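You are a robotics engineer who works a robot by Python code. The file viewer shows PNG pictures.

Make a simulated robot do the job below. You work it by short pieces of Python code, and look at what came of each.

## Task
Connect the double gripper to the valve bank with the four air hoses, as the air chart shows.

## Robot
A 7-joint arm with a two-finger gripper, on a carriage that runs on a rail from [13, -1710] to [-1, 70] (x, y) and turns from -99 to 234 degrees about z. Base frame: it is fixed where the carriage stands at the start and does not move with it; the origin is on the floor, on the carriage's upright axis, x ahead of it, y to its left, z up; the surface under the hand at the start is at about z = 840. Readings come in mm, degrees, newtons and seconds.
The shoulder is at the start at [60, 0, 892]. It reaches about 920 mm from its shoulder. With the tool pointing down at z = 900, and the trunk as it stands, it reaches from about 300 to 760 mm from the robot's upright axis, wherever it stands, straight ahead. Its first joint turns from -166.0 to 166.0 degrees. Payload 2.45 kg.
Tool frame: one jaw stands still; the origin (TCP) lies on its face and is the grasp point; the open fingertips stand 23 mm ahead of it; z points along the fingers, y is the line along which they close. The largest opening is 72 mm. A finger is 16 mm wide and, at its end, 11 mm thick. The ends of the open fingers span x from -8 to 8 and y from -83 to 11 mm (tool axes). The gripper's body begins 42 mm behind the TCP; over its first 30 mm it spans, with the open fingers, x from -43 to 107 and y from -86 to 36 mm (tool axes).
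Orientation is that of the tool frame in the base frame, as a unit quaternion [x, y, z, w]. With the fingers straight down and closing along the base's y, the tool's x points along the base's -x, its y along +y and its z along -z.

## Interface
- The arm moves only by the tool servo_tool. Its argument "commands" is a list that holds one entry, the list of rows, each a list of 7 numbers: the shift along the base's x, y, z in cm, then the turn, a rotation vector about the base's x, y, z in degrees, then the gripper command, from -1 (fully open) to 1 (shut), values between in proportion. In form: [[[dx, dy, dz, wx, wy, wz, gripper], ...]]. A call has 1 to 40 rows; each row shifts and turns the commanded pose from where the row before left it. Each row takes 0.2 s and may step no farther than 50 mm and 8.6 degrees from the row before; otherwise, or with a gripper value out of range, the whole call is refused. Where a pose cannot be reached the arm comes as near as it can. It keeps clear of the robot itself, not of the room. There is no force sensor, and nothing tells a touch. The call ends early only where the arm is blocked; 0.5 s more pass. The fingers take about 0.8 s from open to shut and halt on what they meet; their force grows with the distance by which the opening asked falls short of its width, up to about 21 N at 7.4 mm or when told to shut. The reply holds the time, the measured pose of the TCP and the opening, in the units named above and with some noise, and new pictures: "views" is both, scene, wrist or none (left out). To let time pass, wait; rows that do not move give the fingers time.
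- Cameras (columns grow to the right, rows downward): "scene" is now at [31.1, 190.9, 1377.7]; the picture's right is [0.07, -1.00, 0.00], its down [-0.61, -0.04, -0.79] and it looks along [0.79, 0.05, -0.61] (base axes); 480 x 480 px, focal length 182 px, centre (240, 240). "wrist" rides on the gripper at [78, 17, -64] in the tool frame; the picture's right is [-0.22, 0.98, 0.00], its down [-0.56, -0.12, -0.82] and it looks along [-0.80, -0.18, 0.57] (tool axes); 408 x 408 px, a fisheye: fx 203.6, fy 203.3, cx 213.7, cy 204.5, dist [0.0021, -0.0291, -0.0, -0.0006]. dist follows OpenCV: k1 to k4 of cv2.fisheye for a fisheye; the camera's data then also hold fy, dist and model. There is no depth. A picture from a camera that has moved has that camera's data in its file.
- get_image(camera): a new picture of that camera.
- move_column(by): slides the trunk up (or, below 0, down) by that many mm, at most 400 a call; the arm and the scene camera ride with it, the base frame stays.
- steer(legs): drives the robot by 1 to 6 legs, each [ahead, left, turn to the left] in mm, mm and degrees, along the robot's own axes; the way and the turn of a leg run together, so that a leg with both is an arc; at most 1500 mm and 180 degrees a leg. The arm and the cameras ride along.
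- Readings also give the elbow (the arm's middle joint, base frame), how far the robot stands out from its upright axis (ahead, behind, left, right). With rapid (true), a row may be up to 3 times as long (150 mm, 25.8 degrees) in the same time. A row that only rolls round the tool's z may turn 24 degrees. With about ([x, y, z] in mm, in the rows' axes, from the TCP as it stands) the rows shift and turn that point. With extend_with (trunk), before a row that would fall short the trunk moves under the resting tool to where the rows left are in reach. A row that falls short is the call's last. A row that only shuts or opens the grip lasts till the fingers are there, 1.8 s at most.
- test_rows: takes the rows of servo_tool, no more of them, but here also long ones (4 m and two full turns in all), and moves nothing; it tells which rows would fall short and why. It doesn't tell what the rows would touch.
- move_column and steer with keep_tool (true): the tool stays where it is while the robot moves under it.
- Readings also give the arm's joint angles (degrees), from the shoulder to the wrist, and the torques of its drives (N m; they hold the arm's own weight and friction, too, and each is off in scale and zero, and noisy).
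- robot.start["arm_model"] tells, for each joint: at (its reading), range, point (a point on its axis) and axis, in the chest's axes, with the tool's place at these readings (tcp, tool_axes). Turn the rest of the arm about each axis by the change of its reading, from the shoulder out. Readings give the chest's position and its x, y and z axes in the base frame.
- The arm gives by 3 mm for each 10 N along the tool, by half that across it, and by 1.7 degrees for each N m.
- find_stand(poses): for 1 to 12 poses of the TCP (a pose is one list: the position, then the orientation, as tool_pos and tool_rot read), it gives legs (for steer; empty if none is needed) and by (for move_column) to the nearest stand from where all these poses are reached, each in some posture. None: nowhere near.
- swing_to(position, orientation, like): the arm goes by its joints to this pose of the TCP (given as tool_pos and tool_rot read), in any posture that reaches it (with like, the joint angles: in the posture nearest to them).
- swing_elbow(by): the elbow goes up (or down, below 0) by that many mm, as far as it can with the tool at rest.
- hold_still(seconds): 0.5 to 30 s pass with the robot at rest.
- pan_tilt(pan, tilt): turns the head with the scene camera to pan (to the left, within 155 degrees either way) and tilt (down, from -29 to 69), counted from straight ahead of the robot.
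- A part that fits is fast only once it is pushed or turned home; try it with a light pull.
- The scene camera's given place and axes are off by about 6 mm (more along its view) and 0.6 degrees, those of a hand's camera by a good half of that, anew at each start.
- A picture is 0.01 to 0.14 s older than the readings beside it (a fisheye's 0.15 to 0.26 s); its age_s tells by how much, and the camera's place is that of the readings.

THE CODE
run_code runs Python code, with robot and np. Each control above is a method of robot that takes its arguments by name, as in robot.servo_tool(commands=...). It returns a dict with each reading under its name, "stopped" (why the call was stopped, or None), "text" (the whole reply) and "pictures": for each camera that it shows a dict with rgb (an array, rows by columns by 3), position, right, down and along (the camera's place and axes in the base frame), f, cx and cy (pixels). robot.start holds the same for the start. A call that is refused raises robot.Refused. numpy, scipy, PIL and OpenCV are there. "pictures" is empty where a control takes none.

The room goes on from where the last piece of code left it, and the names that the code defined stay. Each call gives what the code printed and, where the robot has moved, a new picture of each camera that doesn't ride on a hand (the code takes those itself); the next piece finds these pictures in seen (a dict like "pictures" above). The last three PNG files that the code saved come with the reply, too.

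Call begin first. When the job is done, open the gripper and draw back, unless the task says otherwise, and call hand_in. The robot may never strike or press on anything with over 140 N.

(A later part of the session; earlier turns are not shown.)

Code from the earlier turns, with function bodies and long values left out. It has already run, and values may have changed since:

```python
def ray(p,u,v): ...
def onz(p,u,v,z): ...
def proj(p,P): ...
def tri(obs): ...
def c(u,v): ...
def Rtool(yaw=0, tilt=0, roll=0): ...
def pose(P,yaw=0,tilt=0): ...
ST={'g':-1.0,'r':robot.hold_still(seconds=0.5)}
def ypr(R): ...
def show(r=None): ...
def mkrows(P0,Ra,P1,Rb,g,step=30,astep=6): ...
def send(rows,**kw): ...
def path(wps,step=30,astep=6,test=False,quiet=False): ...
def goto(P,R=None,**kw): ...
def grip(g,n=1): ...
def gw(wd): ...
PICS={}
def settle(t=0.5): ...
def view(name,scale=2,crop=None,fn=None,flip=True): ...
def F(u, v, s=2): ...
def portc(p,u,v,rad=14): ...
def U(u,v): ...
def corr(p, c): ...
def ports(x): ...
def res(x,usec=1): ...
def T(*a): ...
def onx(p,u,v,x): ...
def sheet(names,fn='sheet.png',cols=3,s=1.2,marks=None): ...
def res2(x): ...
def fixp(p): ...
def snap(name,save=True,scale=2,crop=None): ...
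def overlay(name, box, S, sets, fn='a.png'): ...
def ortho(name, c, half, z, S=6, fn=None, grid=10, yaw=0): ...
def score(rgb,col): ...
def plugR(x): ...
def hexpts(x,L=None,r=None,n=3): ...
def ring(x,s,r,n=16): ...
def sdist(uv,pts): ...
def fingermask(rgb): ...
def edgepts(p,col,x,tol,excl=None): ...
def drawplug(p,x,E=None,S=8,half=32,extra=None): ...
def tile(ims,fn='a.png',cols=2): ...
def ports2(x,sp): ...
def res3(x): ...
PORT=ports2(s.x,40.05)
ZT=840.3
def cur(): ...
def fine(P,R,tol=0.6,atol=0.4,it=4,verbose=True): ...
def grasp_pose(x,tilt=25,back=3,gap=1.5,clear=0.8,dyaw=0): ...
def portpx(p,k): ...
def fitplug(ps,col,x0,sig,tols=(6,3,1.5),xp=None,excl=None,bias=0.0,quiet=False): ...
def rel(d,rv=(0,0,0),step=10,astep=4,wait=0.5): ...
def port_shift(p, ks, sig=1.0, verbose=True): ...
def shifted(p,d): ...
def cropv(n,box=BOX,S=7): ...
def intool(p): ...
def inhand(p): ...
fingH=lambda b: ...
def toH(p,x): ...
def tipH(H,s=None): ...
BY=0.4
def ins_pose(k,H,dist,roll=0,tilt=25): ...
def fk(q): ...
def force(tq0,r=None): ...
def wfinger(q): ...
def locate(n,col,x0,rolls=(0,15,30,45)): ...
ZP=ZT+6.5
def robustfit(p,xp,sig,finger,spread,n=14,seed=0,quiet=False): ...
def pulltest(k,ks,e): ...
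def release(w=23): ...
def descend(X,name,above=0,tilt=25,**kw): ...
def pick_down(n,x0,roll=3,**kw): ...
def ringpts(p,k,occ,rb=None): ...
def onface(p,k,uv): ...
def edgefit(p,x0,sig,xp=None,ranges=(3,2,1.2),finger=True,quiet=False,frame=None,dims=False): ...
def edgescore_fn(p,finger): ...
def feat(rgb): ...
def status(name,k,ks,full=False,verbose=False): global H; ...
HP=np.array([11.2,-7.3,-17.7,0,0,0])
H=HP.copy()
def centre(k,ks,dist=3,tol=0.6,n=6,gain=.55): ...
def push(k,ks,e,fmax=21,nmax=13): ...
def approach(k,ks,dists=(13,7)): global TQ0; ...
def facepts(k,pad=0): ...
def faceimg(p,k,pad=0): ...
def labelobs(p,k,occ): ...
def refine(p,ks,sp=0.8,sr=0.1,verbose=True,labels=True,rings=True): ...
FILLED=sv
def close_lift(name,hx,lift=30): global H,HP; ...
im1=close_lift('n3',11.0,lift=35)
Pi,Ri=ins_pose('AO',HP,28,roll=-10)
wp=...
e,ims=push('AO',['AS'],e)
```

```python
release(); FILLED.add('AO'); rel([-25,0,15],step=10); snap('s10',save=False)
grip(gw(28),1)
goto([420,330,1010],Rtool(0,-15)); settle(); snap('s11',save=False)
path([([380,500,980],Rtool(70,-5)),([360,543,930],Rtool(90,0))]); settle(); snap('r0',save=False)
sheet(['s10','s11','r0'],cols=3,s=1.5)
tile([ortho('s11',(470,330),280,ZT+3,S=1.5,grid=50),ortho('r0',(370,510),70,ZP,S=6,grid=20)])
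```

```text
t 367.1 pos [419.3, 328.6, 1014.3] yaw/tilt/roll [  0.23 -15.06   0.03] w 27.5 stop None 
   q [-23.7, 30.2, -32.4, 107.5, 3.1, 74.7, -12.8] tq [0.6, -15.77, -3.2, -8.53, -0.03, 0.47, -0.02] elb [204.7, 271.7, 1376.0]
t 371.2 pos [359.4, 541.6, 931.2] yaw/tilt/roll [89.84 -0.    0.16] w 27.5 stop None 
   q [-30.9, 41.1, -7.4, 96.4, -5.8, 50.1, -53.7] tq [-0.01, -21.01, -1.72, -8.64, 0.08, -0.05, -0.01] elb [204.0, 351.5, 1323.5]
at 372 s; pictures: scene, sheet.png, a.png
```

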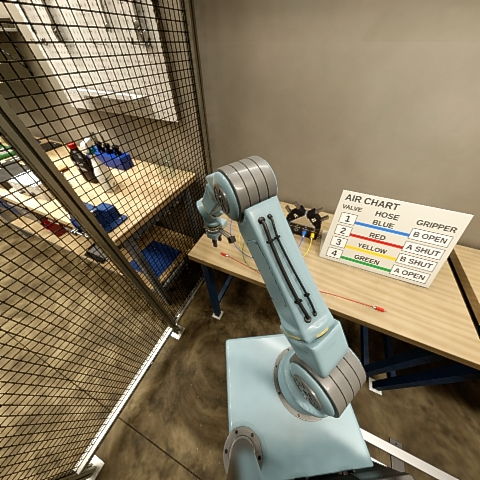

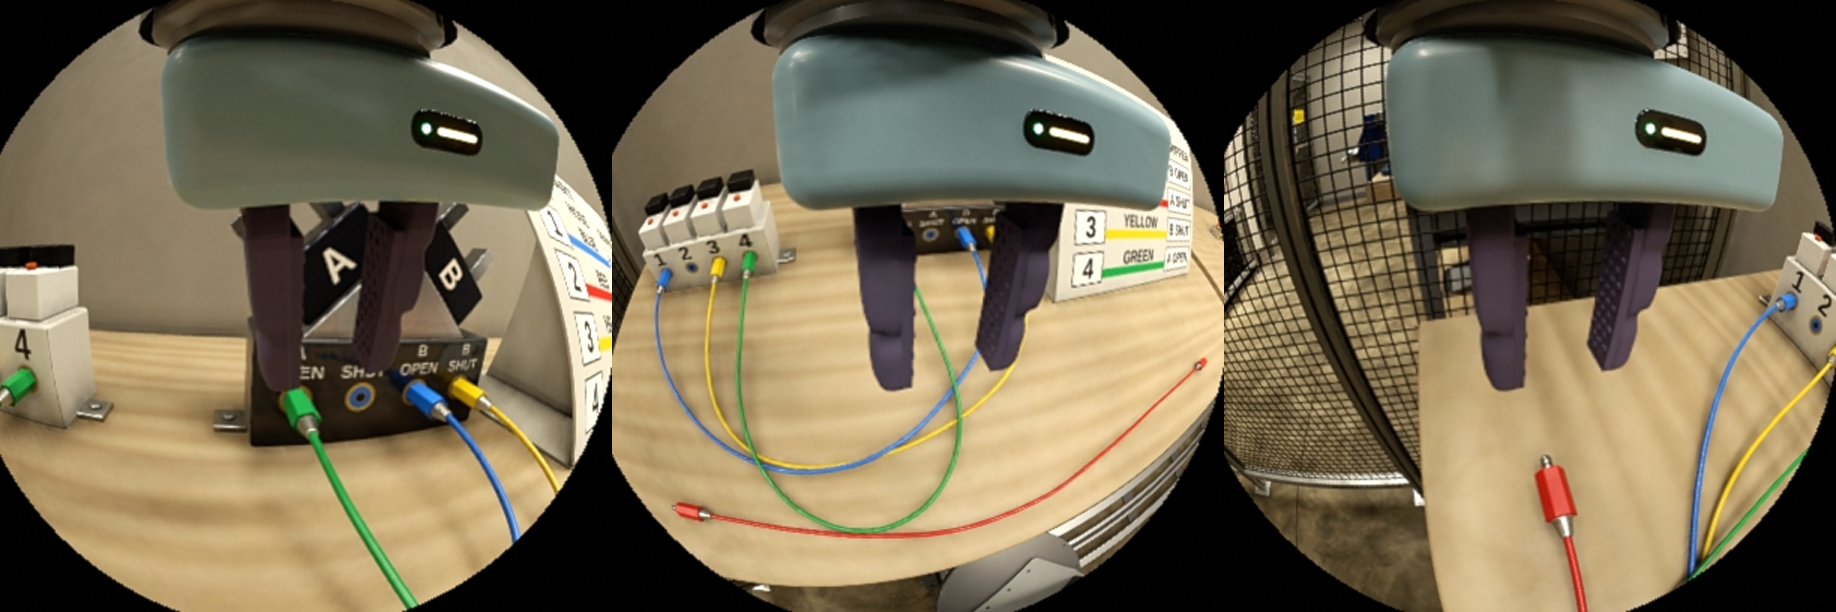

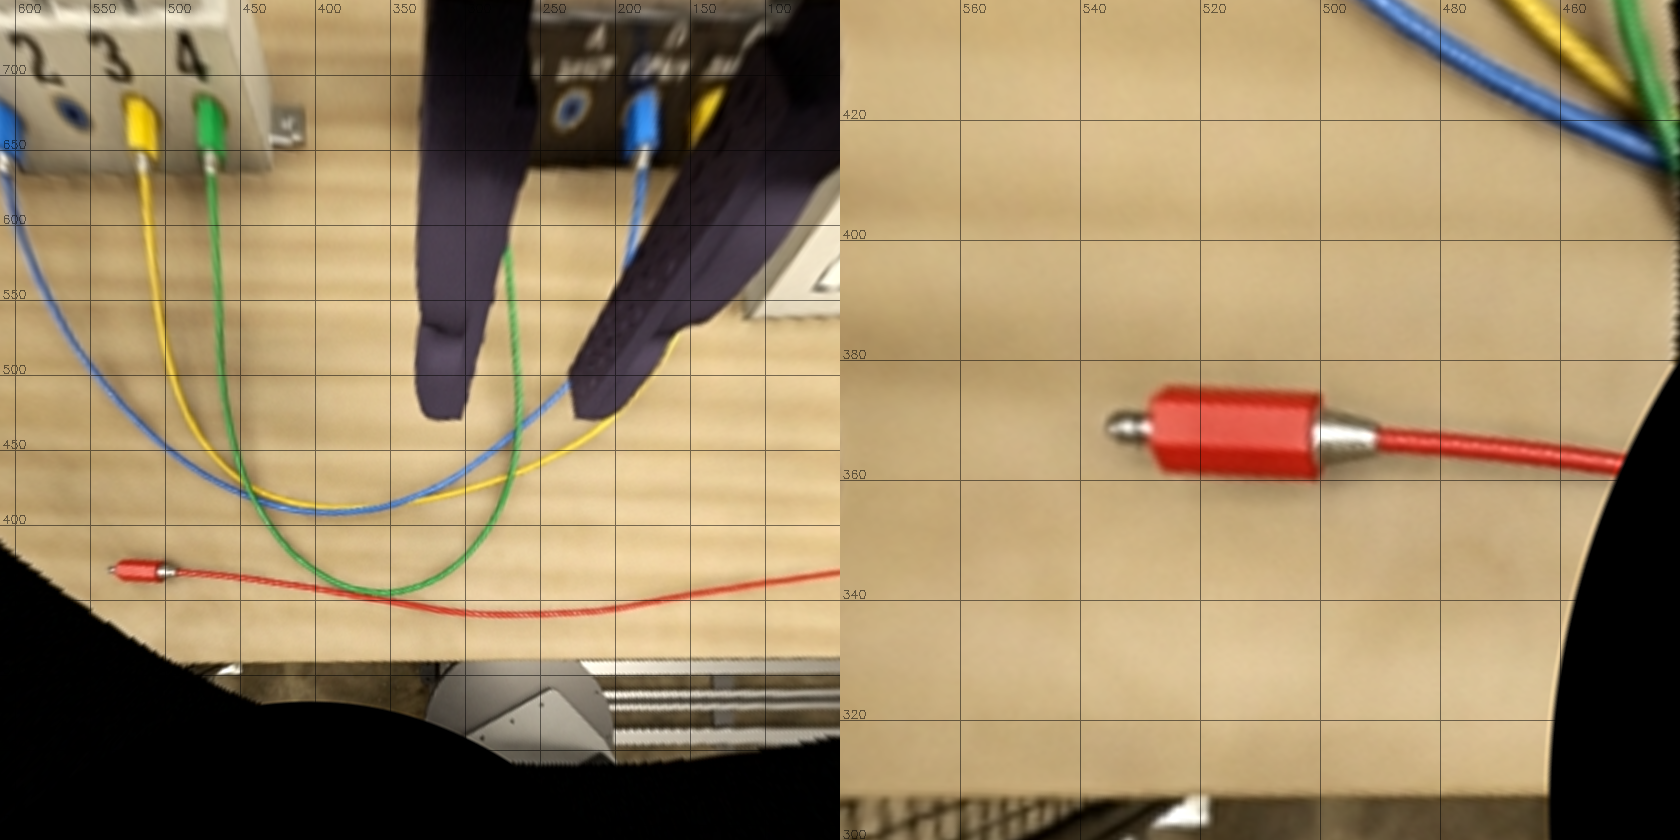

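```python
d,rv,x=pick_down('r0',[368,513,ZP,87,0,0])
```

```text
robust [367.61 512.52 846.71  86.93  -0.16   2.12] score 2.05 n 88 others [2.05, 2.04, 2.04, 2.04, 2.04]
t 373.5 pos [359.6, 504.5, 877.6] yaw/tilt/roll [86.98 25.01 -0.16] w 27.5 stop None 
   q [-0.9, 42.3, 22.7, 117.6, 20.7, 4.1, -64.7] tq [-0.25, -18.97, 4.66, -6.5, 0.03, -0.38, -0.01] elb [303.3, 261.5, 1315.8]
robust [369.16 514.33 845.51  86.91  -0.24   0.1 ] score 2.0 n 64 others [2.0, 2.0, 2.0, 2.0, 2.0]
 move [  0.34   1.04 -10.59] [ 0.06  0.15 -0.12] P [359.2  502.15 878.63] tool [359.8, 504.3, 877.5]
[-0.23 -0.11  0.35]
robust [368.49 514.91 844.96  87.28  -0.24   1.01] score 1.81 n 50 others [1.81, 1.8, 1.79, 1.79, 1.79]
 move [-0.51 -0.1  -3.08] [0.09 0.12 0.3 ] P [359.46 503.81 866.86] tool [360.1, 505.1, 867.5]
[-0.11 -1.16  2.02]
robust [368.11 514.57 845.47  86.98  -0.18   1.18] score 1.79 n 52 others [1.79, 1.79, 1.78, 1.78, 1.78]
 move [ 0.58  0.78 -0.52] [ 0.06  0.15 -0.03] P [357.94 502.64 864.52] tool [360.0, 503.5, 864.0]
at 376 s; pictures: scene, a.png
```

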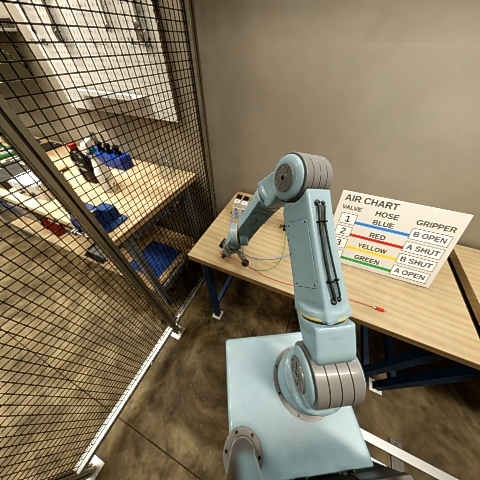

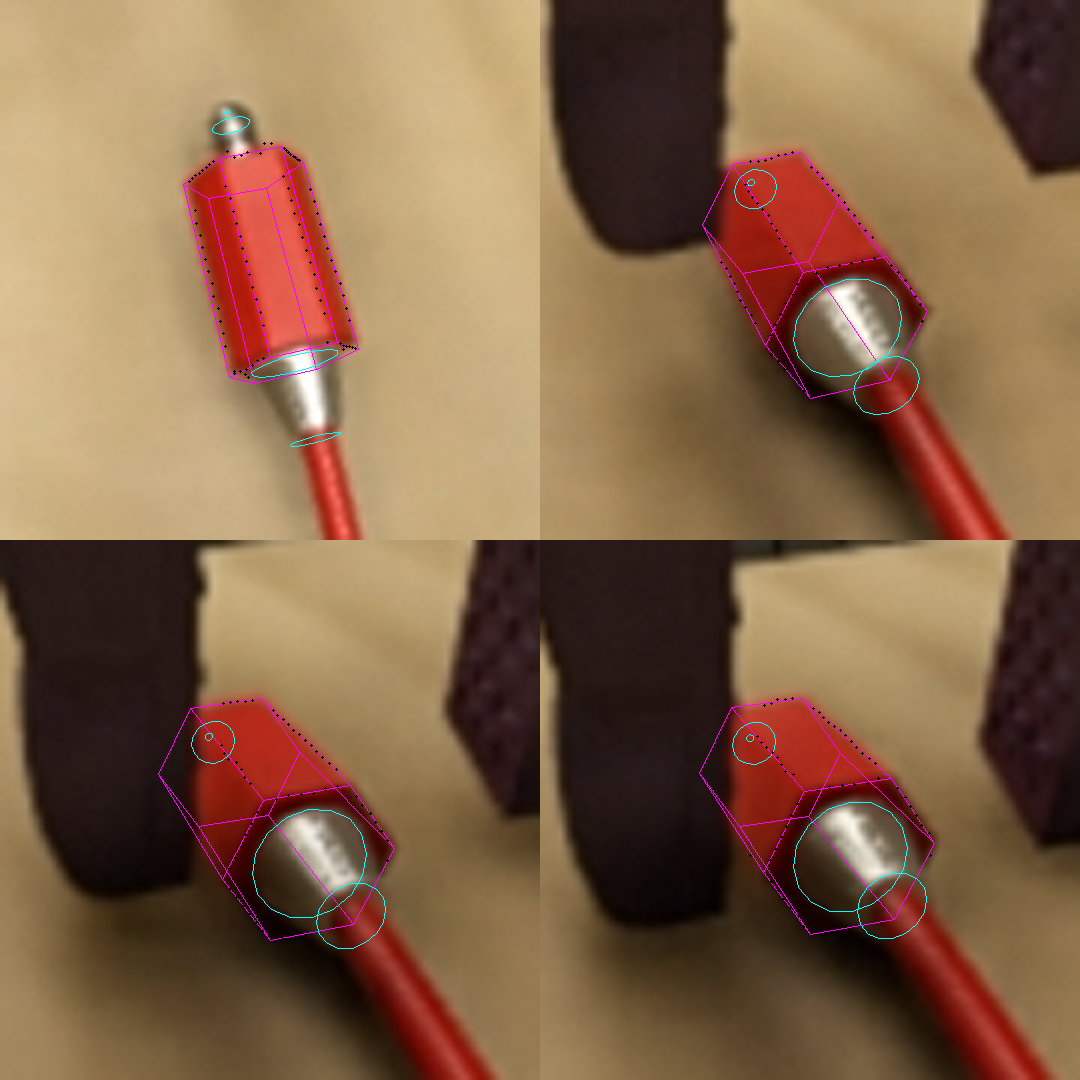

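```python
im1=close_lift('r1',11.0,lift=40)
Pi,Ri=ins_pose('V2',HP,28); print(Pi)
wp=[([365,505,965],None),([440,525,965],Rtool(50,25)),([520,Pi[1],945],Rtool(10,25)),([560,Pi[1],912],Ri),(Pi,Ri)]
path(wp,test=True)
assert ST['r']['width']>11
path(wp,step=12,astep=4); settle()
e,ims=approach('V2',['V2']); tile([im1]+ims[1:]); view('a1')
```

```text
robust [ 10.98  -7.35 -18.17  -0.03   0.53  -2.63] score 1.58 n 35 others [1.56, 1.56, 1.56, 1.56, 1.56]
width 13.7 13.7
[575.73 541.06 891.17]
every row is in reach
t 387.4 pos [580.0, 545.5, 892.7] yaw/tilt/roll [ 0.67 25.43 -0.15] w 13.7 stop None 
   q [-37.2, 64.7, -44.6, 72.4, 23.9, 43.0, 12.4] tq [-0.48, -25.31, -9.22, -7.64, -0.1, -0.54, -0.05] elb [227.0, 434.1, 1189.9]
robust [ 11.07  -6.93 -18.26   0.83  -0.52  -1.67] score 1.45 n 37 others [1.45, 1.45, 1.44, 1.41, 1.41]
  refine [ 0.53  0.37 -0.35  0.02  0.01  0.03  0.  ] {} {'V1': 0.98, 'V4': 0.98} rms 0.16
a0 tip-port [-22.14   4.04   0.63] yaw,pitch [ 1.18 -0.01] P [581.32 544.57 891.76] H [ 11.07  -6.93 -18.26   0.83  -0.52  -1.67] w 13.7
  refine [ 1.68 -0.26 -0.21 -0.02 -0.    0.03  0.  ] {} {'V1': 0.98, 'V4': 0.98} rms 0.48
a1 tip-port [-14.29  -1.61  -0.52] yaw,pitch [ 1.19 -0.22] P [589.17 539.02 890.84] H [ 11.08  -7.06 -18.4    0.79  -0.7   -1.71] w 13.7
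  refine [ 0.72  0.    0.26  0.01 -0.01  0.01  0.  ] {} {'V1': 0.97, 'V4': 0.98} rms 0.16
a1 tip-port [-7.26 -0.44 -0.71] yaw,pitch [1.09 0.13] P [596.32 540.15 890.32] H [ 11.02  -6.96 -18.17   0.76  -0.19  -1.07] w 13.7
  refine [ 1.54  0.86  0.06  0.05 -0.01  0.06  0.  ] {} {'V1': 0.97, 'V4': 0.98} rms 0.39
a1 tip-port [-3.76 -1.17  0.23] yaw,pitch [1.04 0.22] P [599.81 539.48 891.15] H [ 10.98  -7.   -18.13   0.66  -0.22  -1.36] w 13.7
  refine [ 1.47  0.86  0.14  0.03 -0.01  0.06  0.  ] {} {'V1': 0.97, 'V4': 0.98} rms 0.34
a1 tip-port [-3.81 -1.09  0.29] yaw,pitch [1.11 0.27] P [599.74 539.48 891.24] H [ 11.    -6.94 -18.17   0.73  -0.17  -1.22] w 13.7
  refine [ 1.21 -0.37 -0.66 -0.02  0.02  0.02  0.  ] {} {'V1': 0.98, 'V4': 0.98} rms 0.32
a1 tip-port [-3.57 -0.34  0.52] yaw,pitch [0.9  0.22] P [599.99 540.35 891.45] H [ 10.99  -7.02 -18.11   0.42  -0.18  -1.76] w 13.7
  refine [ 1.68  0.06 -0.04 -0.01 -0.01  0.04  0.  ] {} {'V1': 0.97, 'V4': 0.98} rms 0.40
a1 tip-port [-3.47 -0.44 -0.48] yaw,pitch [0.72 0.4 ] P [600.13 540.41 890.36] H [ 10.96  -7.09 -18.1    0.34   0.    -1.91] w 13.7
  refine [ 1.53 -0.11 -0.09 -0.02 -0.    0.03  0.  ] {} {'V1': 0.98, 'V4': 0.98} rms 0.36
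a1 tip-port [-2.52 -0.15  0.47] yaw,pitch [0.59 0.43] P [601.08 540.78 891.3 ] H [ 10.97  -7.12 -18.1    0.18   0.04  -1.86] w 13.7
at 395 s; pictures: scene, a.png, a1.png
```

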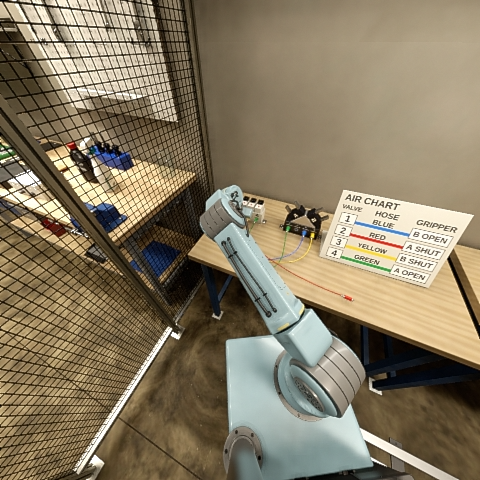

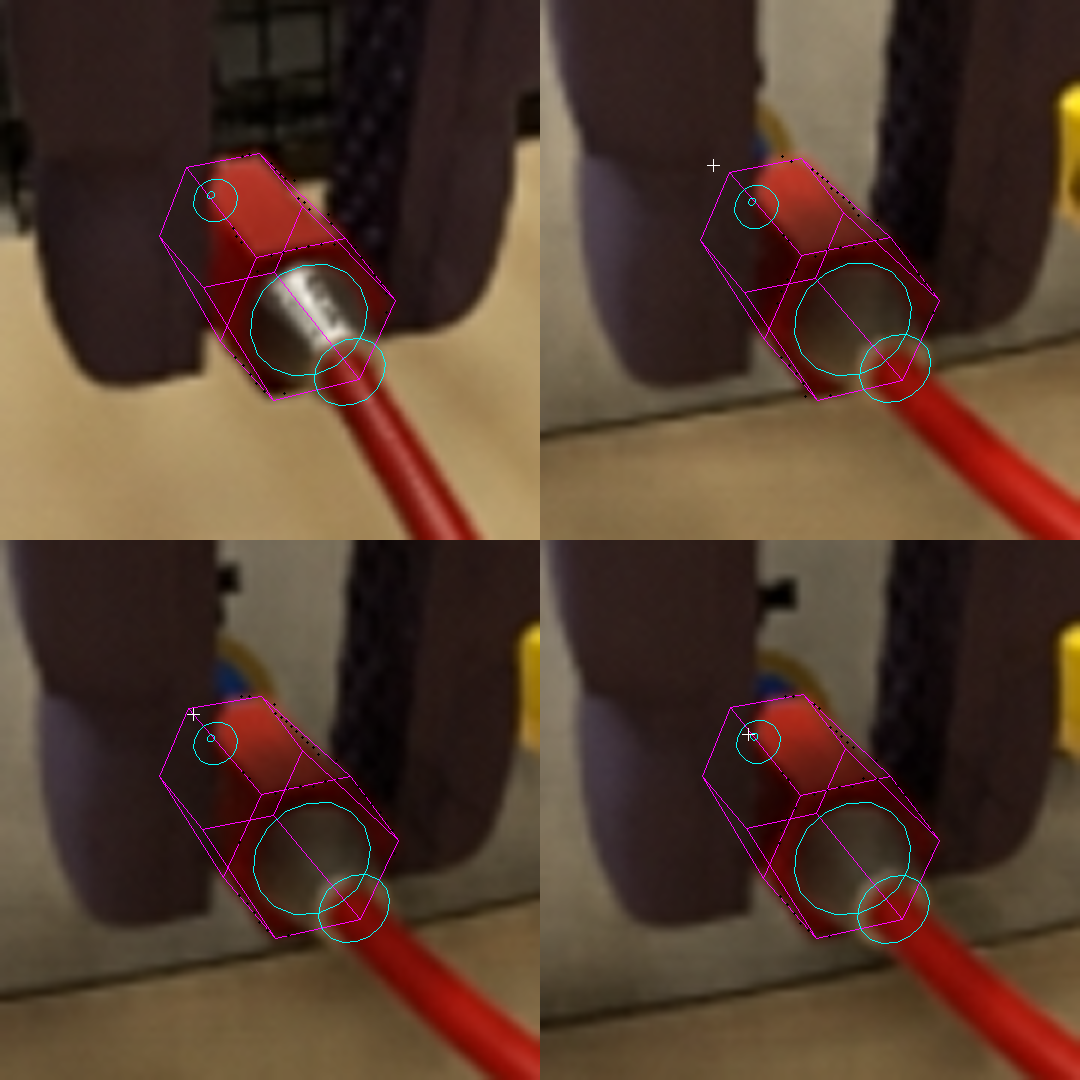

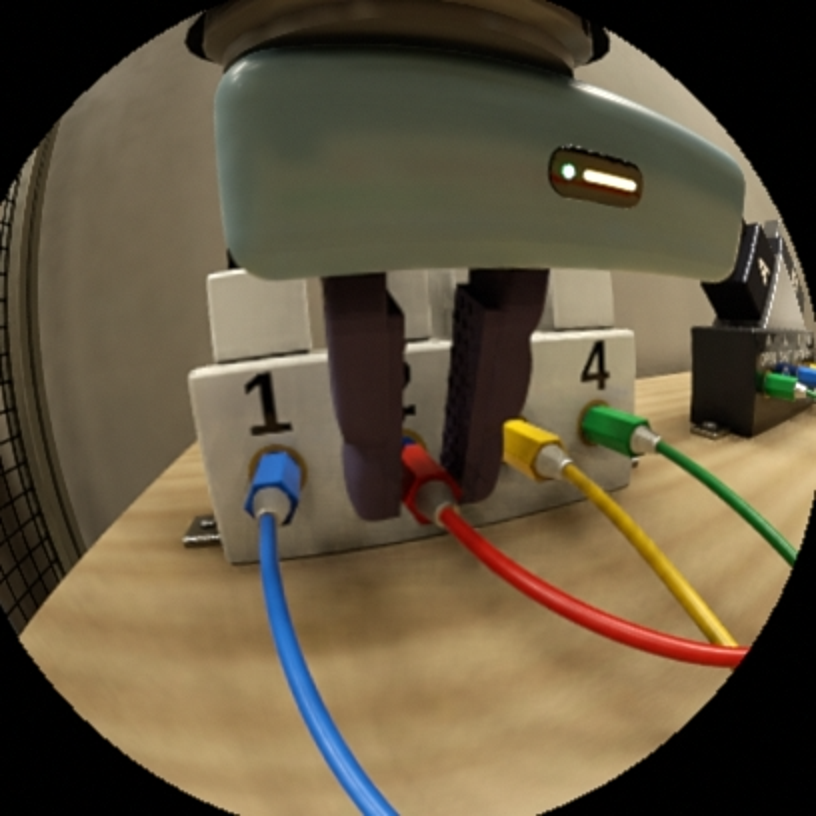

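```python
e,ims=push('V2',['V2'],e); tile(ims[-2:]); ok=False
if e[0]>7.5: ok=pulltest('V2',['V2'],e)
```

```text
cmd -0.5 F [1.48 0.78 0.56] a2 tip-port [-0.42 -0.12  0.42] yaw,pitch [0.51 0.32] P [603.24 540.82 891.28] H [ 10.95  -7.09 -18.07   0.1    0.08  -1.26] w 13.7
cmd 1.5 F [4.1  1.46 0.19] a2 tip-port [ 1.34 -0.11  0.32] yaw,pitch [0.22 0.33] P [604.96 541.   891.21] H [ 11.01  -7.11 -18.1   -0.05   0.09  -0.7 ] w 13.7
cmd 3.5 F [6.45 2.32 0.91] a2 tip-port [ 2.7  -0.04  0.32] yaw,pitch [0.25 0.22] P [606.39 541.1  891.28] H [ 10.99  -7.13 -18.1    0.07   0.11  -0.67] w 13.7
cmd 5.5 F [9.71 3.46 0.48] a2 tip-port [ 3.59 -0.06  0.28] yaw,pitch [-0.02  0.23] P [607.31 541.23 891.27] H [ 10.97  -7.17 -18.13   0.05   0.09  -1.27] w 13.7
cmd 7.5 F [12.39  5.   -0.12] a2 tip-port [ 3.9  -0.02  0.26] yaw,pitch [-0.04  0.08] P [607.65 541.31 891.33] H [ 10.97  -7.18 -18.14   0.09   0.01  -1.36] w 13.7
cmd 9.5 F [14.7   5.26  0.69] a2 tip-port [4.74 0.02 0.25] yaw,pitch [-0.09 -0.16] P [608.56 541.35 891.4 ] H [ 10.96  -7.14 -18.1    0.1   -0.07  -1.04] w 13.7
cmd 11.5 F [12.22  5.46  0.95] a2 tip-port [7.42 0.08 0.26] yaw,pitch [-0.06 -0.07] P [611.22 541.38 891.34] H [ 10.93  -7.15 -18.09   0.08  -0.12  -1.22] w 13.7
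cmd 13.5 F [15.15  5.66  1.17] a2 tip-port [9.09 0.05 0.29] yaw,pitch [-0.31 -0.09] P [612.88 541.44 891.35] H [ 10.96  -7.12 -18.06  -0.1   -0.1   -1.18] w 13.7
cmd 15.5 F [20.09  7.33  1.43] a2 tip-port [9.11 0.04 0.29] yaw,pitch [-0.33 -0.14] P [612.93 541.49 891.44] H [ 11.    -7.13 -18.1   -0.04   0.02  -1.07] w 13.7
cmd 17.5 F [27.33  7.26  0.61] a2 tip-port [9.04 0.04 0.25] yaw,pitch [-0.47 -0.43] P [612.98 541.53 891.53] H [ 10.96  -7.14 -18.07  -0.18  -0.01  -1.08] w 13.7
cmd 9.5 F [7.08 3.44 1.79] a3 tip-port [8.79 0.06 0.36] yaw,pitch [-0.13  0.04] P [612.54 541.24 891.32] H [ 10.93  -7.06 -18.02  -0.2   -0.07  -0.55] w 13.7
cmd 7.5 F [0.18 0.56 1.24] a3 tip-port [9.05 0.14 0.33] yaw,pitch [0.24 0.42] P [612.64 541.18 891.13] H [ 10.97  -7.07 -18.07   0.11  -0.07  -1.26] w 13.7
cmd 6.0 F [-6.9  -0.2  -0.02] a3 tip-port [9.04 0.14 0.34] yaw,pitch [0.07 0.68] P [612.54 541.23 890.97] H [ 10.99  -7.05 -18.06  -0.02  -0.1   -0.92] w 13.7
held [ 3.27  2.41 -0.06]
at 409 s; pictures: scene, a.png
```

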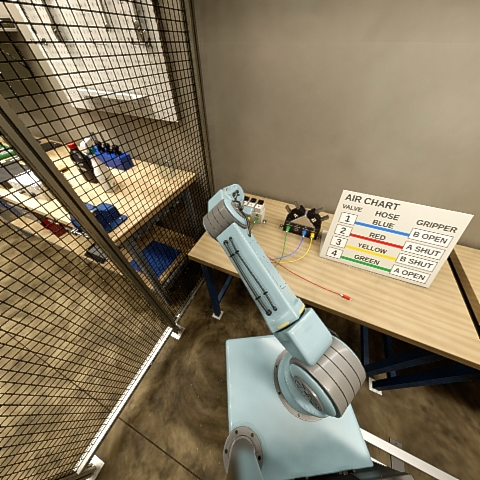

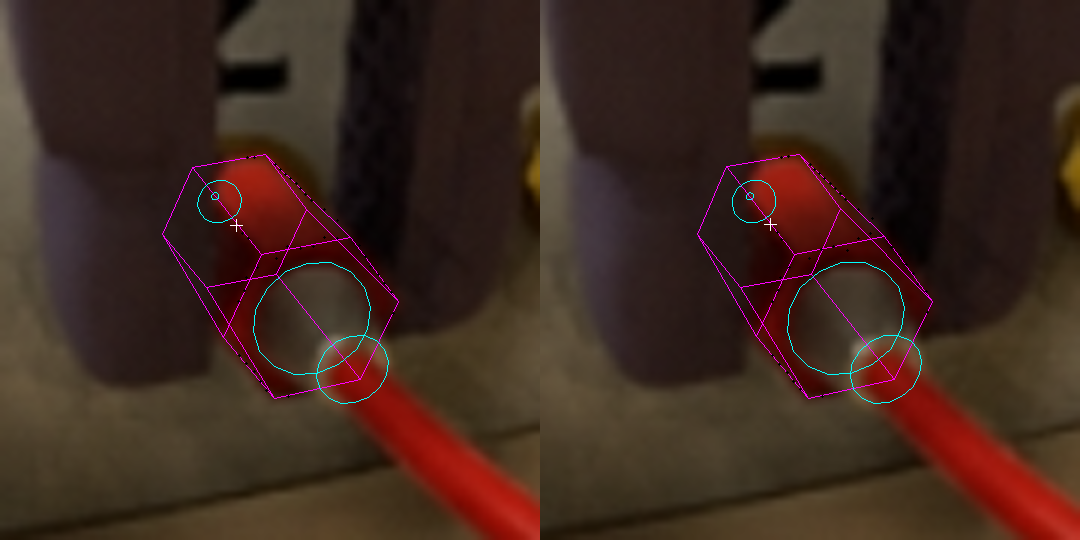

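```python
rel([-0.7,0,0]); release(22); FILLED.add('V2'); rel([-20,0,20],step=10); snap('s12',save=False)
sc=robot.get_image(camera='scene')['pictures']['scene']; Pb=onz(sc,346,297,ZP); print(Pb)
grip(gw(28),1)
path([([500,400,990],Rtool(0,10)),([450,150,980],Rtool(-70,0)),([Pb[0]-5,Pb[1]-30,930],Rtool(-90,0))]); settle(); snap('r2')
ortho('r2',(Pb[0]-10,Pb[1]),100,ZP,S=4,fn='a.png',grid=20);
```

```text
[377.53 -10.48 846.8 ]
t 421.2 pos [372.8, -40.1, 931.4] yaw/tilt/roll [-89.84  -0.32   0.32] w 27.4 stop None 
   q [6.9, 36.4, -58.6, 135.3, 44.8, 44.3, -1.7] tq [-0.72, -13.24, -7.11, -5.1, 0.0, 0.07, -0.05] elb [301.3, 164.5, 1354.1]
at 422 s; pictures: scene, r2.png, a.png
```

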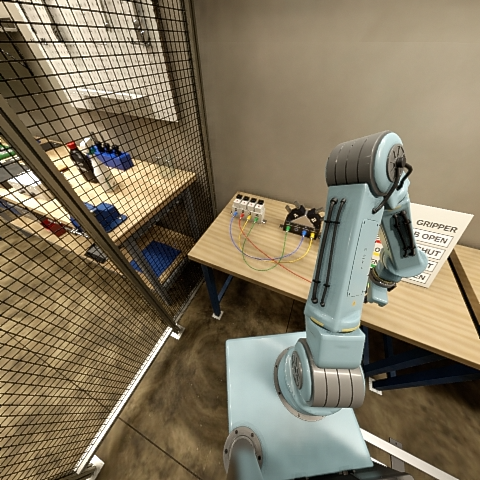

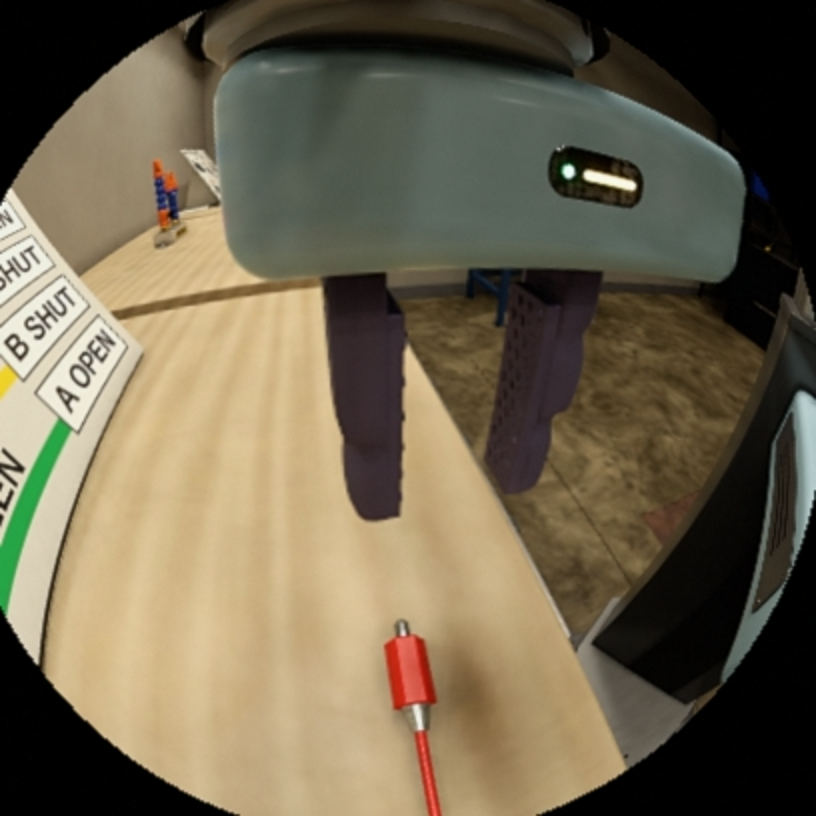

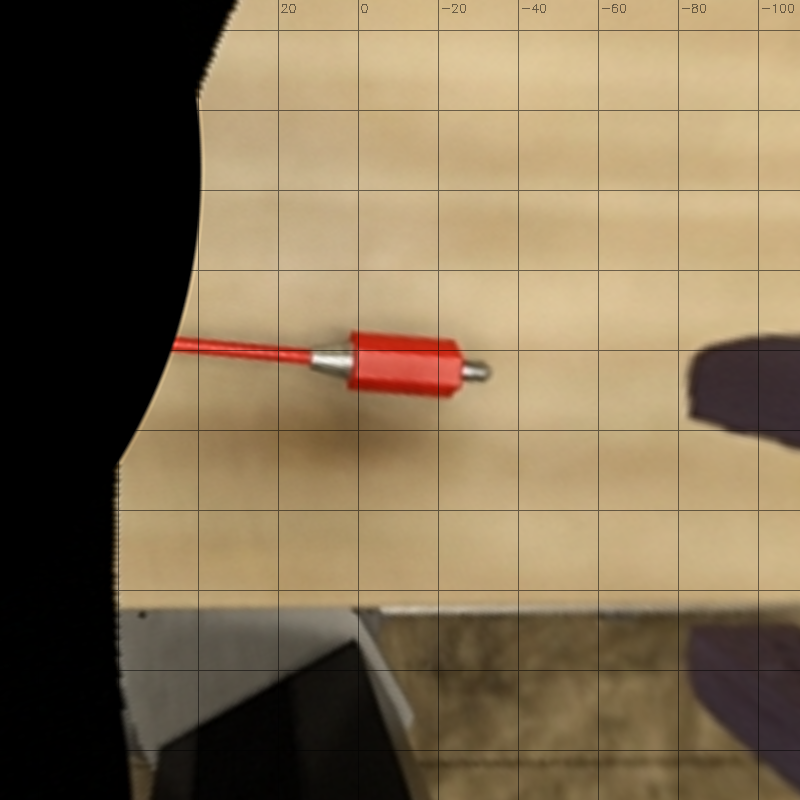

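```python
Pg,Rg=grasp_pose([376,-11,ZP,-95]); P,R=cur()
t=robot.test_rows(commands=[mkrows(P,R,Pg+[0,0,50],Rg,ST['g'],200,30)+mkrows(Pg+[0,0,50],Rg,Pg,Rg,ST['g'],200,30)])['text']; print(t)
if 'every row' in t: d,rv,x=pick_down('r2',[376,-10.7,ZP,-95,0,0]); show()
```

```text
every row is in reach
robust [376.37 -10.29 846.71 -94.51   0.01   2.92] score 2.18 n 86 others [2.17, 2.17, 2.17, 2.17, 2.17]
t 423.5 pos [386.9, 2.1, 879.3] yaw/tilt/roll [-95.07  25.02  -0.04] w 27.4 stop None 
   q [-15.2, 55.2, -62.8, 137.9, 60.5, 27.5, 18.6] tq [0.1, -15.59, -9.04, -2.66, 0.03, -0.43, -0.12] elb [320.6, 314.8, 1254.7]
robust [375.15 -11.68 844.31 -94.73  -0.06   3.91] score 2.04 n 65 others [2.04, 2.04, 2.04, 2.04, 2.04]
 move [ -1.63  -1.98 -11.77] [0.03 0.02 0.29] P [386.72   1.16 878.61] tool [387.1, 1.8, 879.4]
[ 0.09 -1.03 -2.74]
robust [374.99 -12.03 845.14 -94.48   0.47   2.8 ] score 1.81 n 50 others [1.81, 1.81, 1.81, 1.81, 1.81]
 move [ 0.56 -0.39 -4.12] [ 0.05 -0.06  0.11] P [384.31  -0.74 868.08] tool [383.8, -1.0, 869.5]
[-0.23  0.28  0.33]
robust [375.62 -10.86 845.06 -94.56   0.33   3.32] score 1.86 n 56 others [1.86, 1.86, 1.86, 1.86, 1.85]
 move [-0.4   1.15 -0.01] [-0.04 -0.   -0.01] P [385.91  -1.12 863.6 ] tool [386.1, 0.6, 864.1]
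t 426.4 pos [386.1, 0.6, 864.1] yaw/tilt/roll [-94.48  25.    -0.  ] w 27.4 stop None 
   q [-12.4, 55.2, -58.7, 138.1, 66.5, 23.8, 15.0] tq [-0.74, -15.38, -8.85, -2.69, 0.0, -0.36, -0.08] elb [332.0, 301.3, 1255.9]
at 426 s; pictures: scene, a.png
```

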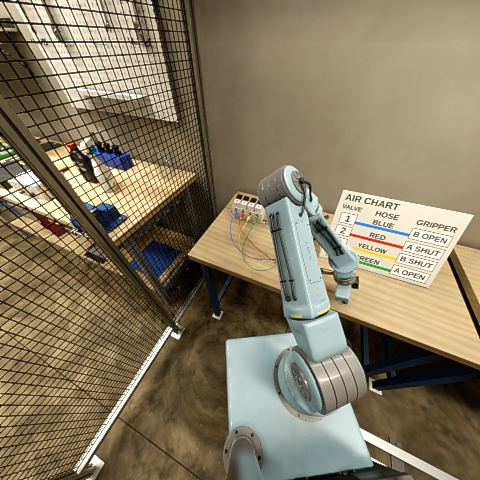

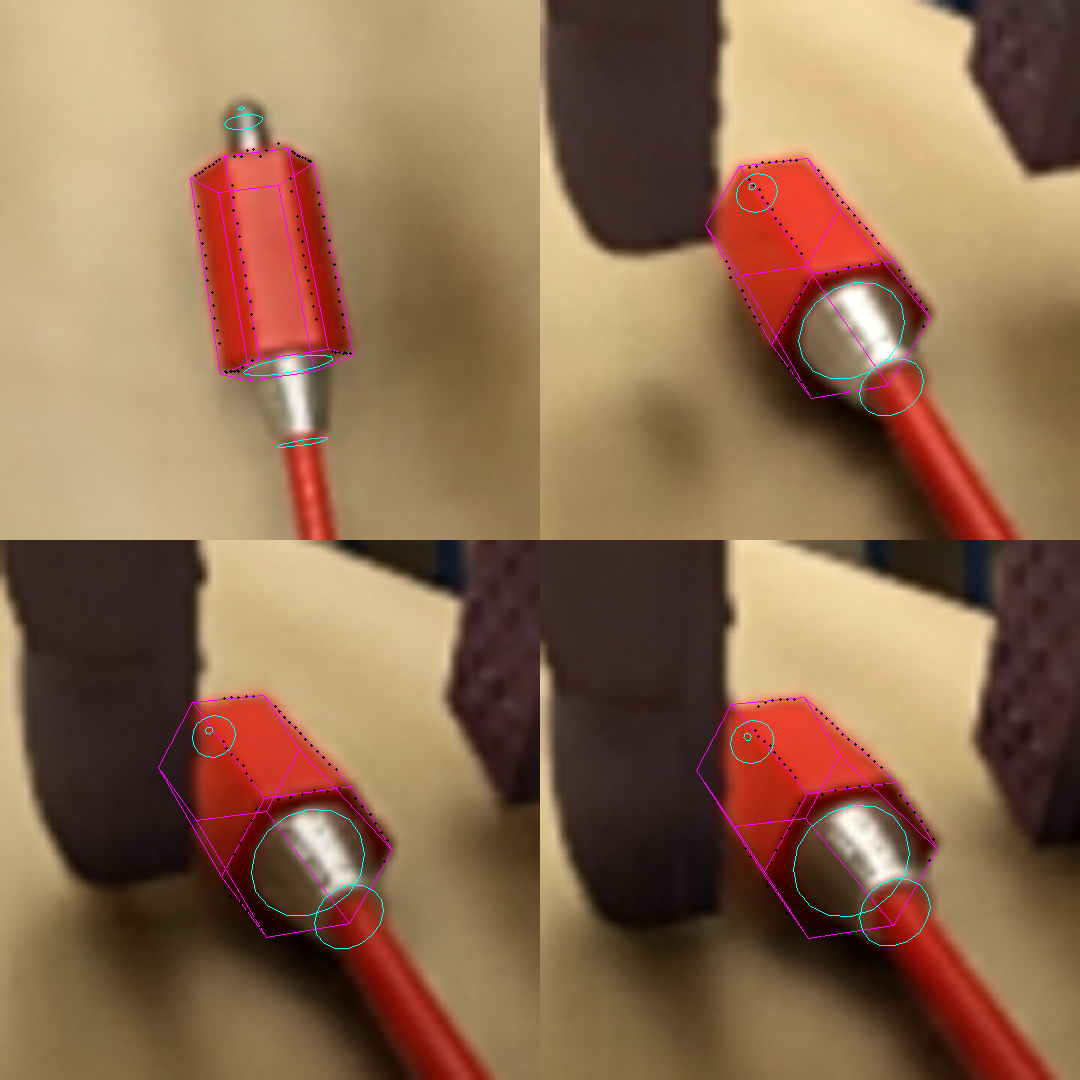

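```python
im1=close_lift('r3',10.2,lift=40)
Pi,Ri=ins_pose('AS',HP,28,roll=-5); print(Pi)
wp=[([420,60,925],Rtool(-65,25)),([460,150,930],Rtool(-30,25,-5)),([510,Pi[1]-10,925],Rtool(-5,25,-5)),([550,Pi[1],Pi[2]+15],Ri),(Pi,Ri)]
path(wp,test=True)
assert ST['r']['width']>11
path(wp,step=12,astep=4); settle()
e,ims=approach('AS',['AS']); tile([im1]+ims[1:]); view('a1')
```

```text
robust [ 10.17  -7.51 -18.69   0.21  -0.    -2.72] score 1.79 n 34 others [1.79, 1.78, 1.78, 1.78, 1.78]
width 14.0 14.0
[578.74 252.41 890.78]
every row is in reach
t 437.1 pos [577.0, 253.0, 888.0] yaw/tilt/roll [ 0.35 25.08 -4.78] w 14.0 stop None 
   q [-10.8, 44.5, -27.0, 111.2, 38.4, 8.6, -19.3] tq [-0.28, -19.85, -4.83, -6.47, 0.05, -0.61, -0.12] elb [297.2, 280.6, 1309.1]
robust [ 10.16  -7.15 -17.83  -0.62   0.23  -0.21] score 1.19 n 36 others [1.17, 1.17, 1.17, 1.16, 1.16]
  refine [ 1.01 -0.33 -1.26 -0.    0.05  0.01  0.  ] {} {'AO': 0.97, 'BS': 0.94} rms 0.38
a0 tip-port [-28.87  -0.83  -2.64] yaw,pitch [-0.52  0.25] P [577.91 251.77 887.24] H [ 10.16  -7.15 -17.83  -0.62   0.23  -0.21] w 14.0
  refine [ 0.92 -0.21 -0.1   0.02 -0.    0.01  0.  ] {} {'AO': 0.97, 'BS': 0.94} rms 0.24
a1 tip-port [-12.47   1.71   0.06] yaw,pitch [-0.67  0.69] P [594.39 254.21 889.83] H [ 10.11  -6.96 -17.87  -0.76   0.7    0.77] w 14.0
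  refine [ 1.05 -0.57 -0.44  0.04  0.01  0.    0.  ] {} {'AO': 0.96, 'BS': 0.94} rms 0.33
a1 tip-port [-7.25  1.59  0.62] yaw,pitch [-0.11  0.58] P [599.57 253.79 890.48] H [ 10.1   -6.88 -17.94  -0.2    0.52  -0.27] w 14.0
  refine [ 1.16 -1.36  0.87  0.01 -0.04 -0.03  0.  ] {} {'AO': 0.96, 'BS': 0.94} rms 0.33
a1 tip-port [-2.95  0.15 -0.17] yaw,pitch [-0.38  0.7 ] P [603.92 252.53 889.67] H [ 10.1   -6.94 -17.96  -0.39   0.7    0.17] w 14.0
at 442 s; pictures: scene, a.png, a1.png
```

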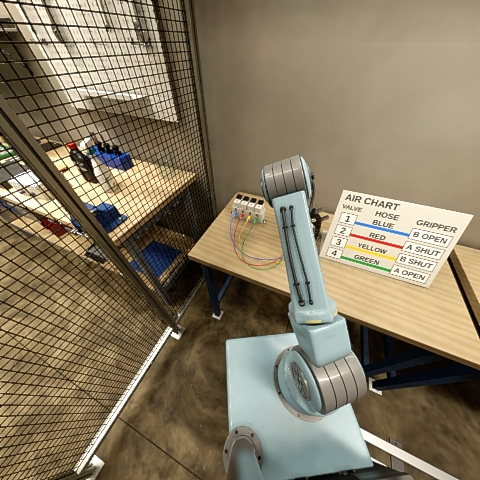

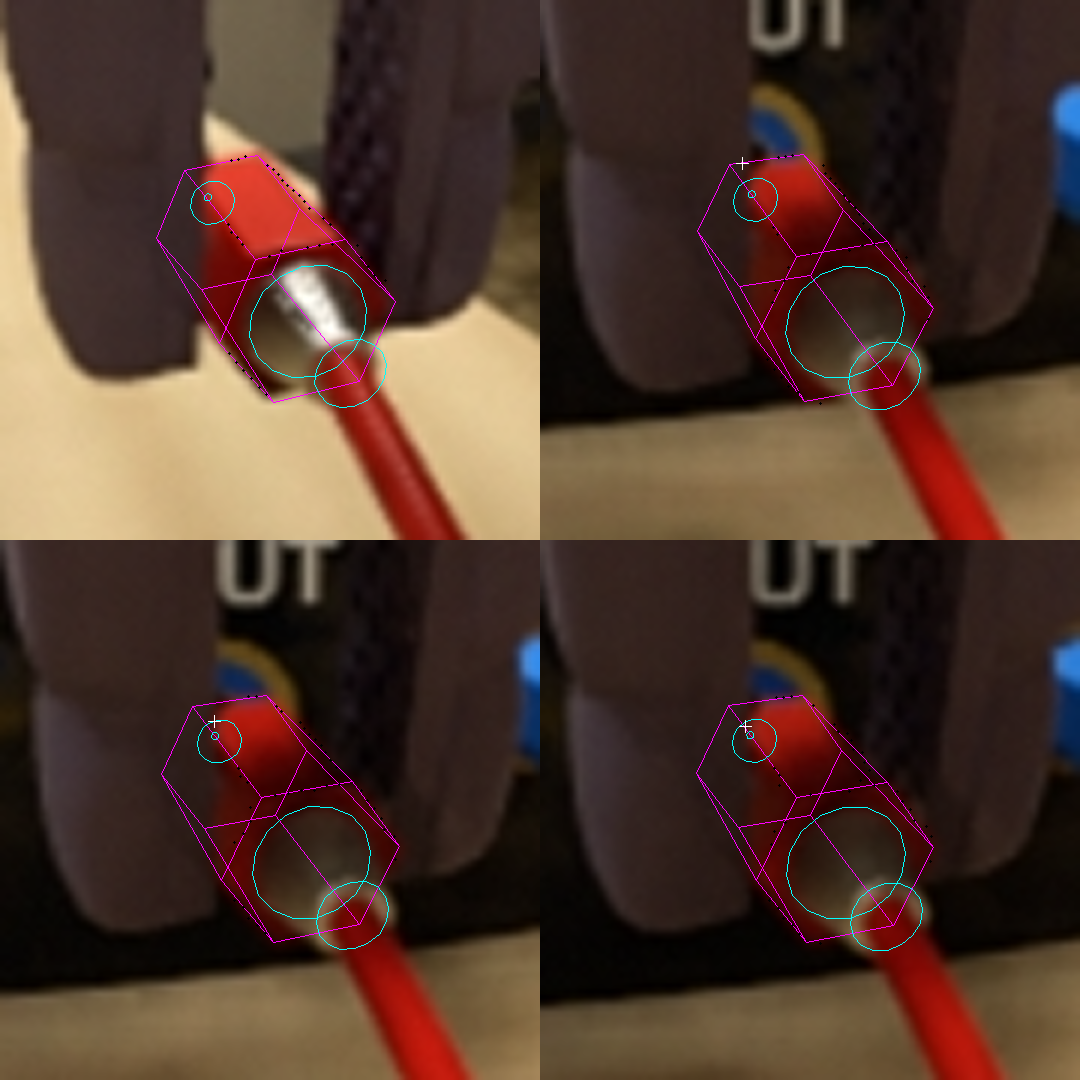

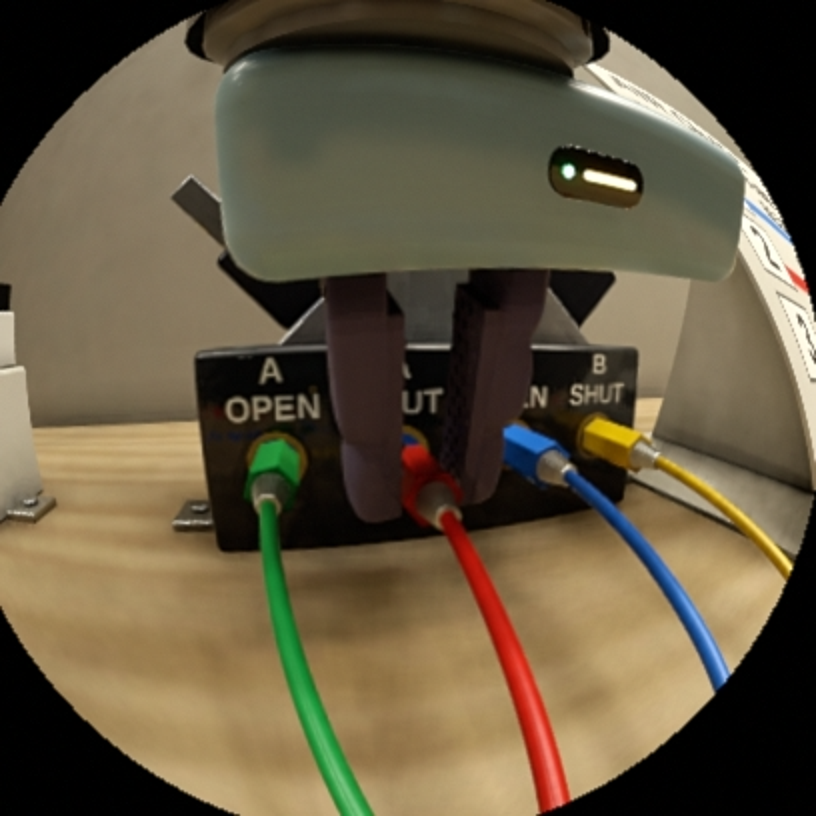

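```python
e,ims=push('AS',['AS'],e); tile(ims[-2:]); ok=False
if e[0]>7.5: ok=pulltest('AS',['AS'],e)
```

```text
cmd -0.9 F [0.29 0.16 0.03] a2 tip-port [-1.74 -0.42 -0.17] yaw,pitch [-0.26  0.6 ] P [605.12 251.89 889.67] H [ 10.08  -6.95 -17.91  -0.39   0.61   1.59] w 14.0
cmd 1.1 F [ 1.28 -1.92 -0.55] a2 tip-port [0.28 0.25 0.26] yaw,pitch [-0.16  0.37] P [607.07 252.49 890.05] H [ 10.12  -6.94 -17.79  -0.25   0.29   1.34] w 14.0
cmd 3.1 F [ 4.57 -1.05  0.46] a2 tip-port [1.75 0.19 0.29] yaw,pitch [-0.32  0.51] P [608.68 252.55 890.24] H [ 10.07  -6.97 -17.94  -0.34   0.66   0.6 ] w 14.0
cmd 5.1 F [ 5.48 -1.96  2.74] a2 tip-port [2.47 0.1  0.26] yaw,pitch [-0.34  0.37] P [609.41 252.5  890.32] H [ 10.09  -7.01 -17.99  -0.4    0.64   1.  ] w 14.0
cmd 7.1 F [ 8.06 -1.05  1.14] a2 tip-port [3.61 0.28 0.26] yaw,pitch [-0.6   0.34] P [610.6  252.61 890.33] H [ 10.09  -6.8  -17.96  -0.53   0.68   1.04] w 14.0
cmd 9.1 F [10.38 -3.65  0.71] a2 tip-port [ 4.32 -0.04  0.05] yaw,pitch [-0.2   0.06] P [611.3  252.48 890.36] H [ 10.12  -7.18 -18.1   -0.22   0.54  -1.69] w 14.0
cmd 11.1 F [13.44 -3.84  0.92] a2 tip-port [ 5.25 -0.15  0.1 ] yaw,pitch [-0.4  0. ] P [612.28 252.47 890.41] H [ 10.1   -7.2  -18.06  -0.39   0.57  -1.01] w 14.0
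cmd 13.1 F [10.96 -3.02  1.4 ] a2 tip-port [ 7.58 -0.11  0.27] yaw,pitch [-0.45  0.24] P [614.56 252.39 890.38] H [ 10.09  -7.07 -17.97  -0.55   0.63   0.29] w 14.0
cmd 15.1 F [13.64 -3.89  1.1 ] a2 tip-port [ 9.36 -0.1   0.17] yaw,pitch [-0.42  0.15] P [616.4  252.39 890.39] H [ 10.08  -7.08 -18.02  -0.48   0.69  -0.26] w 14.0
cmd 17.1 F [20.58 -1.45  0.49] a2 tip-port [ 9.26 -0.1   0.19] yaw,pitch [-0.3  -0.13] P [616.35 252.43 890.53] H [ 10.12  -7.13 -18.    -0.22   0.64  -0.38] w 14.0
cmd 19.1 F [22.79 -1.55  2.93] a2 tip-port [ 9.33 -0.16  0.11] yaw,pitch [-0.49 -0.47] P [616.57 252.45 890.64] H [ 10.08  -7.13 -18.01  -0.28   0.61  -0.43] w 14.0
cmd 9.8 F [ 1.74 -3.14  2.09] a3 tip-port [ 9.32 -0.05  0.05] yaw,pitch [0.28 0.13] P [616.17 252.22 890.32] H [ 10.15  -7.16 -18.11   0.06   0.43  -1.57] w 14.0
cmd 7.8 F [-2.98 -2.02  1.75] a3 tip-port [ 9.37 -0.02  0.13] yaw,pitch [0.04 0.63] P [616.19 252.29 890.11] H [ 10.07  -7.06 -18.09  -0.13   0.51  -1.12] w 14.0
cmd 6.3 F [-6.7  -1.6   1.38] a3 tip-port [ 9.33 -0.    0.25] yaw,pitch [0.07 0.67] P [616.06 252.29 890.08] H [ 10.14  -7.06 -17.97  -0.1    0.49  -0.02] w 14.0
held [-0.03 -0.34  0.61]
at 457 s; pictures: scene, a.png
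```

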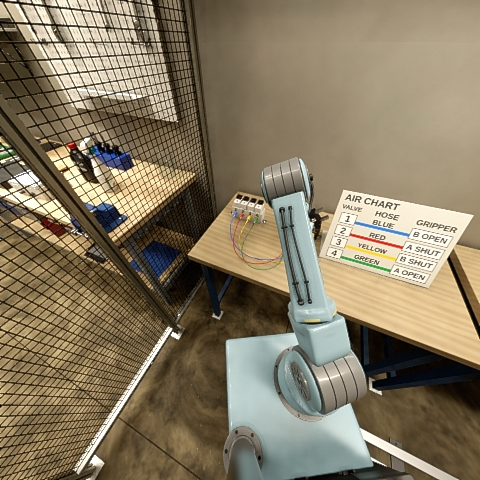

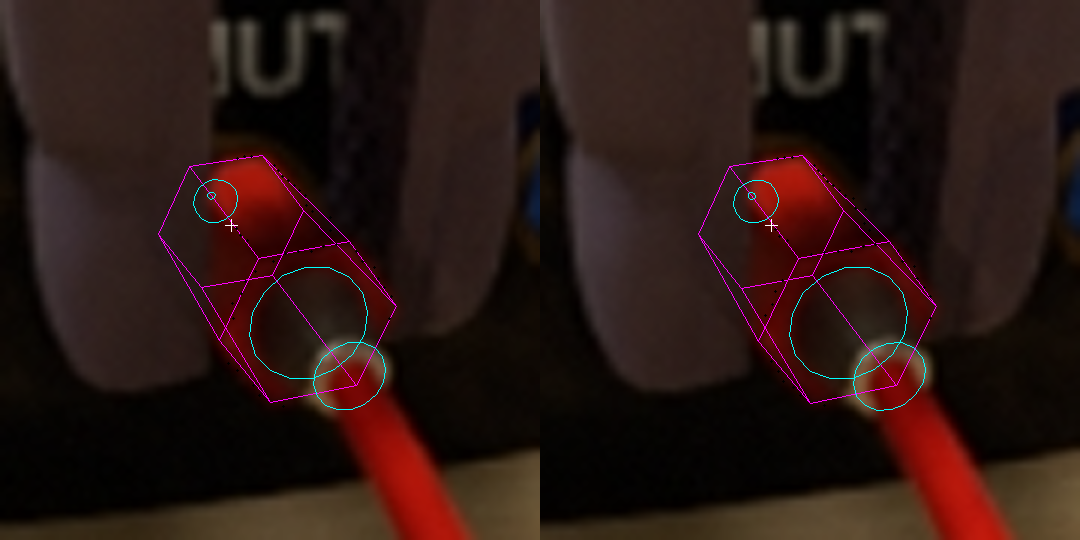

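```python
release(22); FILLED.add('AS'); rel([-25,0,25],step=10); grip(-1,2)
goto([585,265,975],Rtool(0,22)); settle(); snap('f0',save=False)
goto([585,540,975],Rtool(0,22)); settle(); snap('f1',save=False)
sheet(['f0','f1'],cols=2,s=2)
ims=[]
for n,ks in(('f1',['V1','V2','V3','V4']),('f0',['AO','AS','BO','BS'])):
    q=refine(PICS[n],ks)
    for k in ks:
        x,M=robustfit(q,np.r_[PORT[k]-[14,0,0],BY,0,0],[3,.3,.3,1,1,30],wfinger(q),[2,.3,.3,.5,.5,30],n=8,quiet=True)
        print(k,'gap %.1f'%(PORT[k][0]-x[0]-13),x[1:3]-PORT[k][1:3]); ims.append(drawplug(q,x,M,S=7,half=26))
tile(ims,cols=4)
```

```text
t 463.6 pos [585.9, 266.3, 975.8] yaw/tilt/roll [-0.   22.15  0.  ] w 71.8 stop None 
   q [-18.0, 38.7, -39.1, 105.8, 32.1, 29.4, -21.6] tq [-0.27, -18.64, -5.8, -8.01, 0.02, -0.51, -0.03] elb [258.7, 286.8, 1340.1]
t 466.5 pos [584.5, 539.4, 975.4] yaw/tilt/roll [-0.22 21.9   0.04] w 71.8 stop None 
   q [-36.8, 59.7, -49.4, 68.0, 19.8, 58.4, 6.8] tq [-0.48, -24.58, -9.38, -8.42, -0.09, -0.47, -0.07] elb [223.8, 417.0, 1225.4]
  refine [ 0.88 -0.13 -0.01  0.02 -0.03 -0.    0.  ] {} {'V1': 0.96, 'V2': 0.98, 'V3': 0.98, 'V4': 0.97} rms 0.21
V1 gap 0.1 [-0.1  0. ]
V2 gap 0.6 [-0.21 -0.05]
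V3 gap 0.7 [-0.22  0.28]
V4 gap 0.3 [-0.1  -0.01]
  refine [ 0.48  0.63  0.16  0.06 -0.02  0.    0.  ] {} {'AO': 0.94, 'AS': 0.95, 'BO': 0.94, 'BS': 0.87} rms 0.38
AO gap 0.7 [-0.16  0.12]
AS gap 0.7 [-0.26  0.13]
BO gap 0.4 [-0.28  0.3 ]
BS gap 0.7 [-0.17  0.3 ]
at 467 s; pictures: scene, sheet.png, a.png
```

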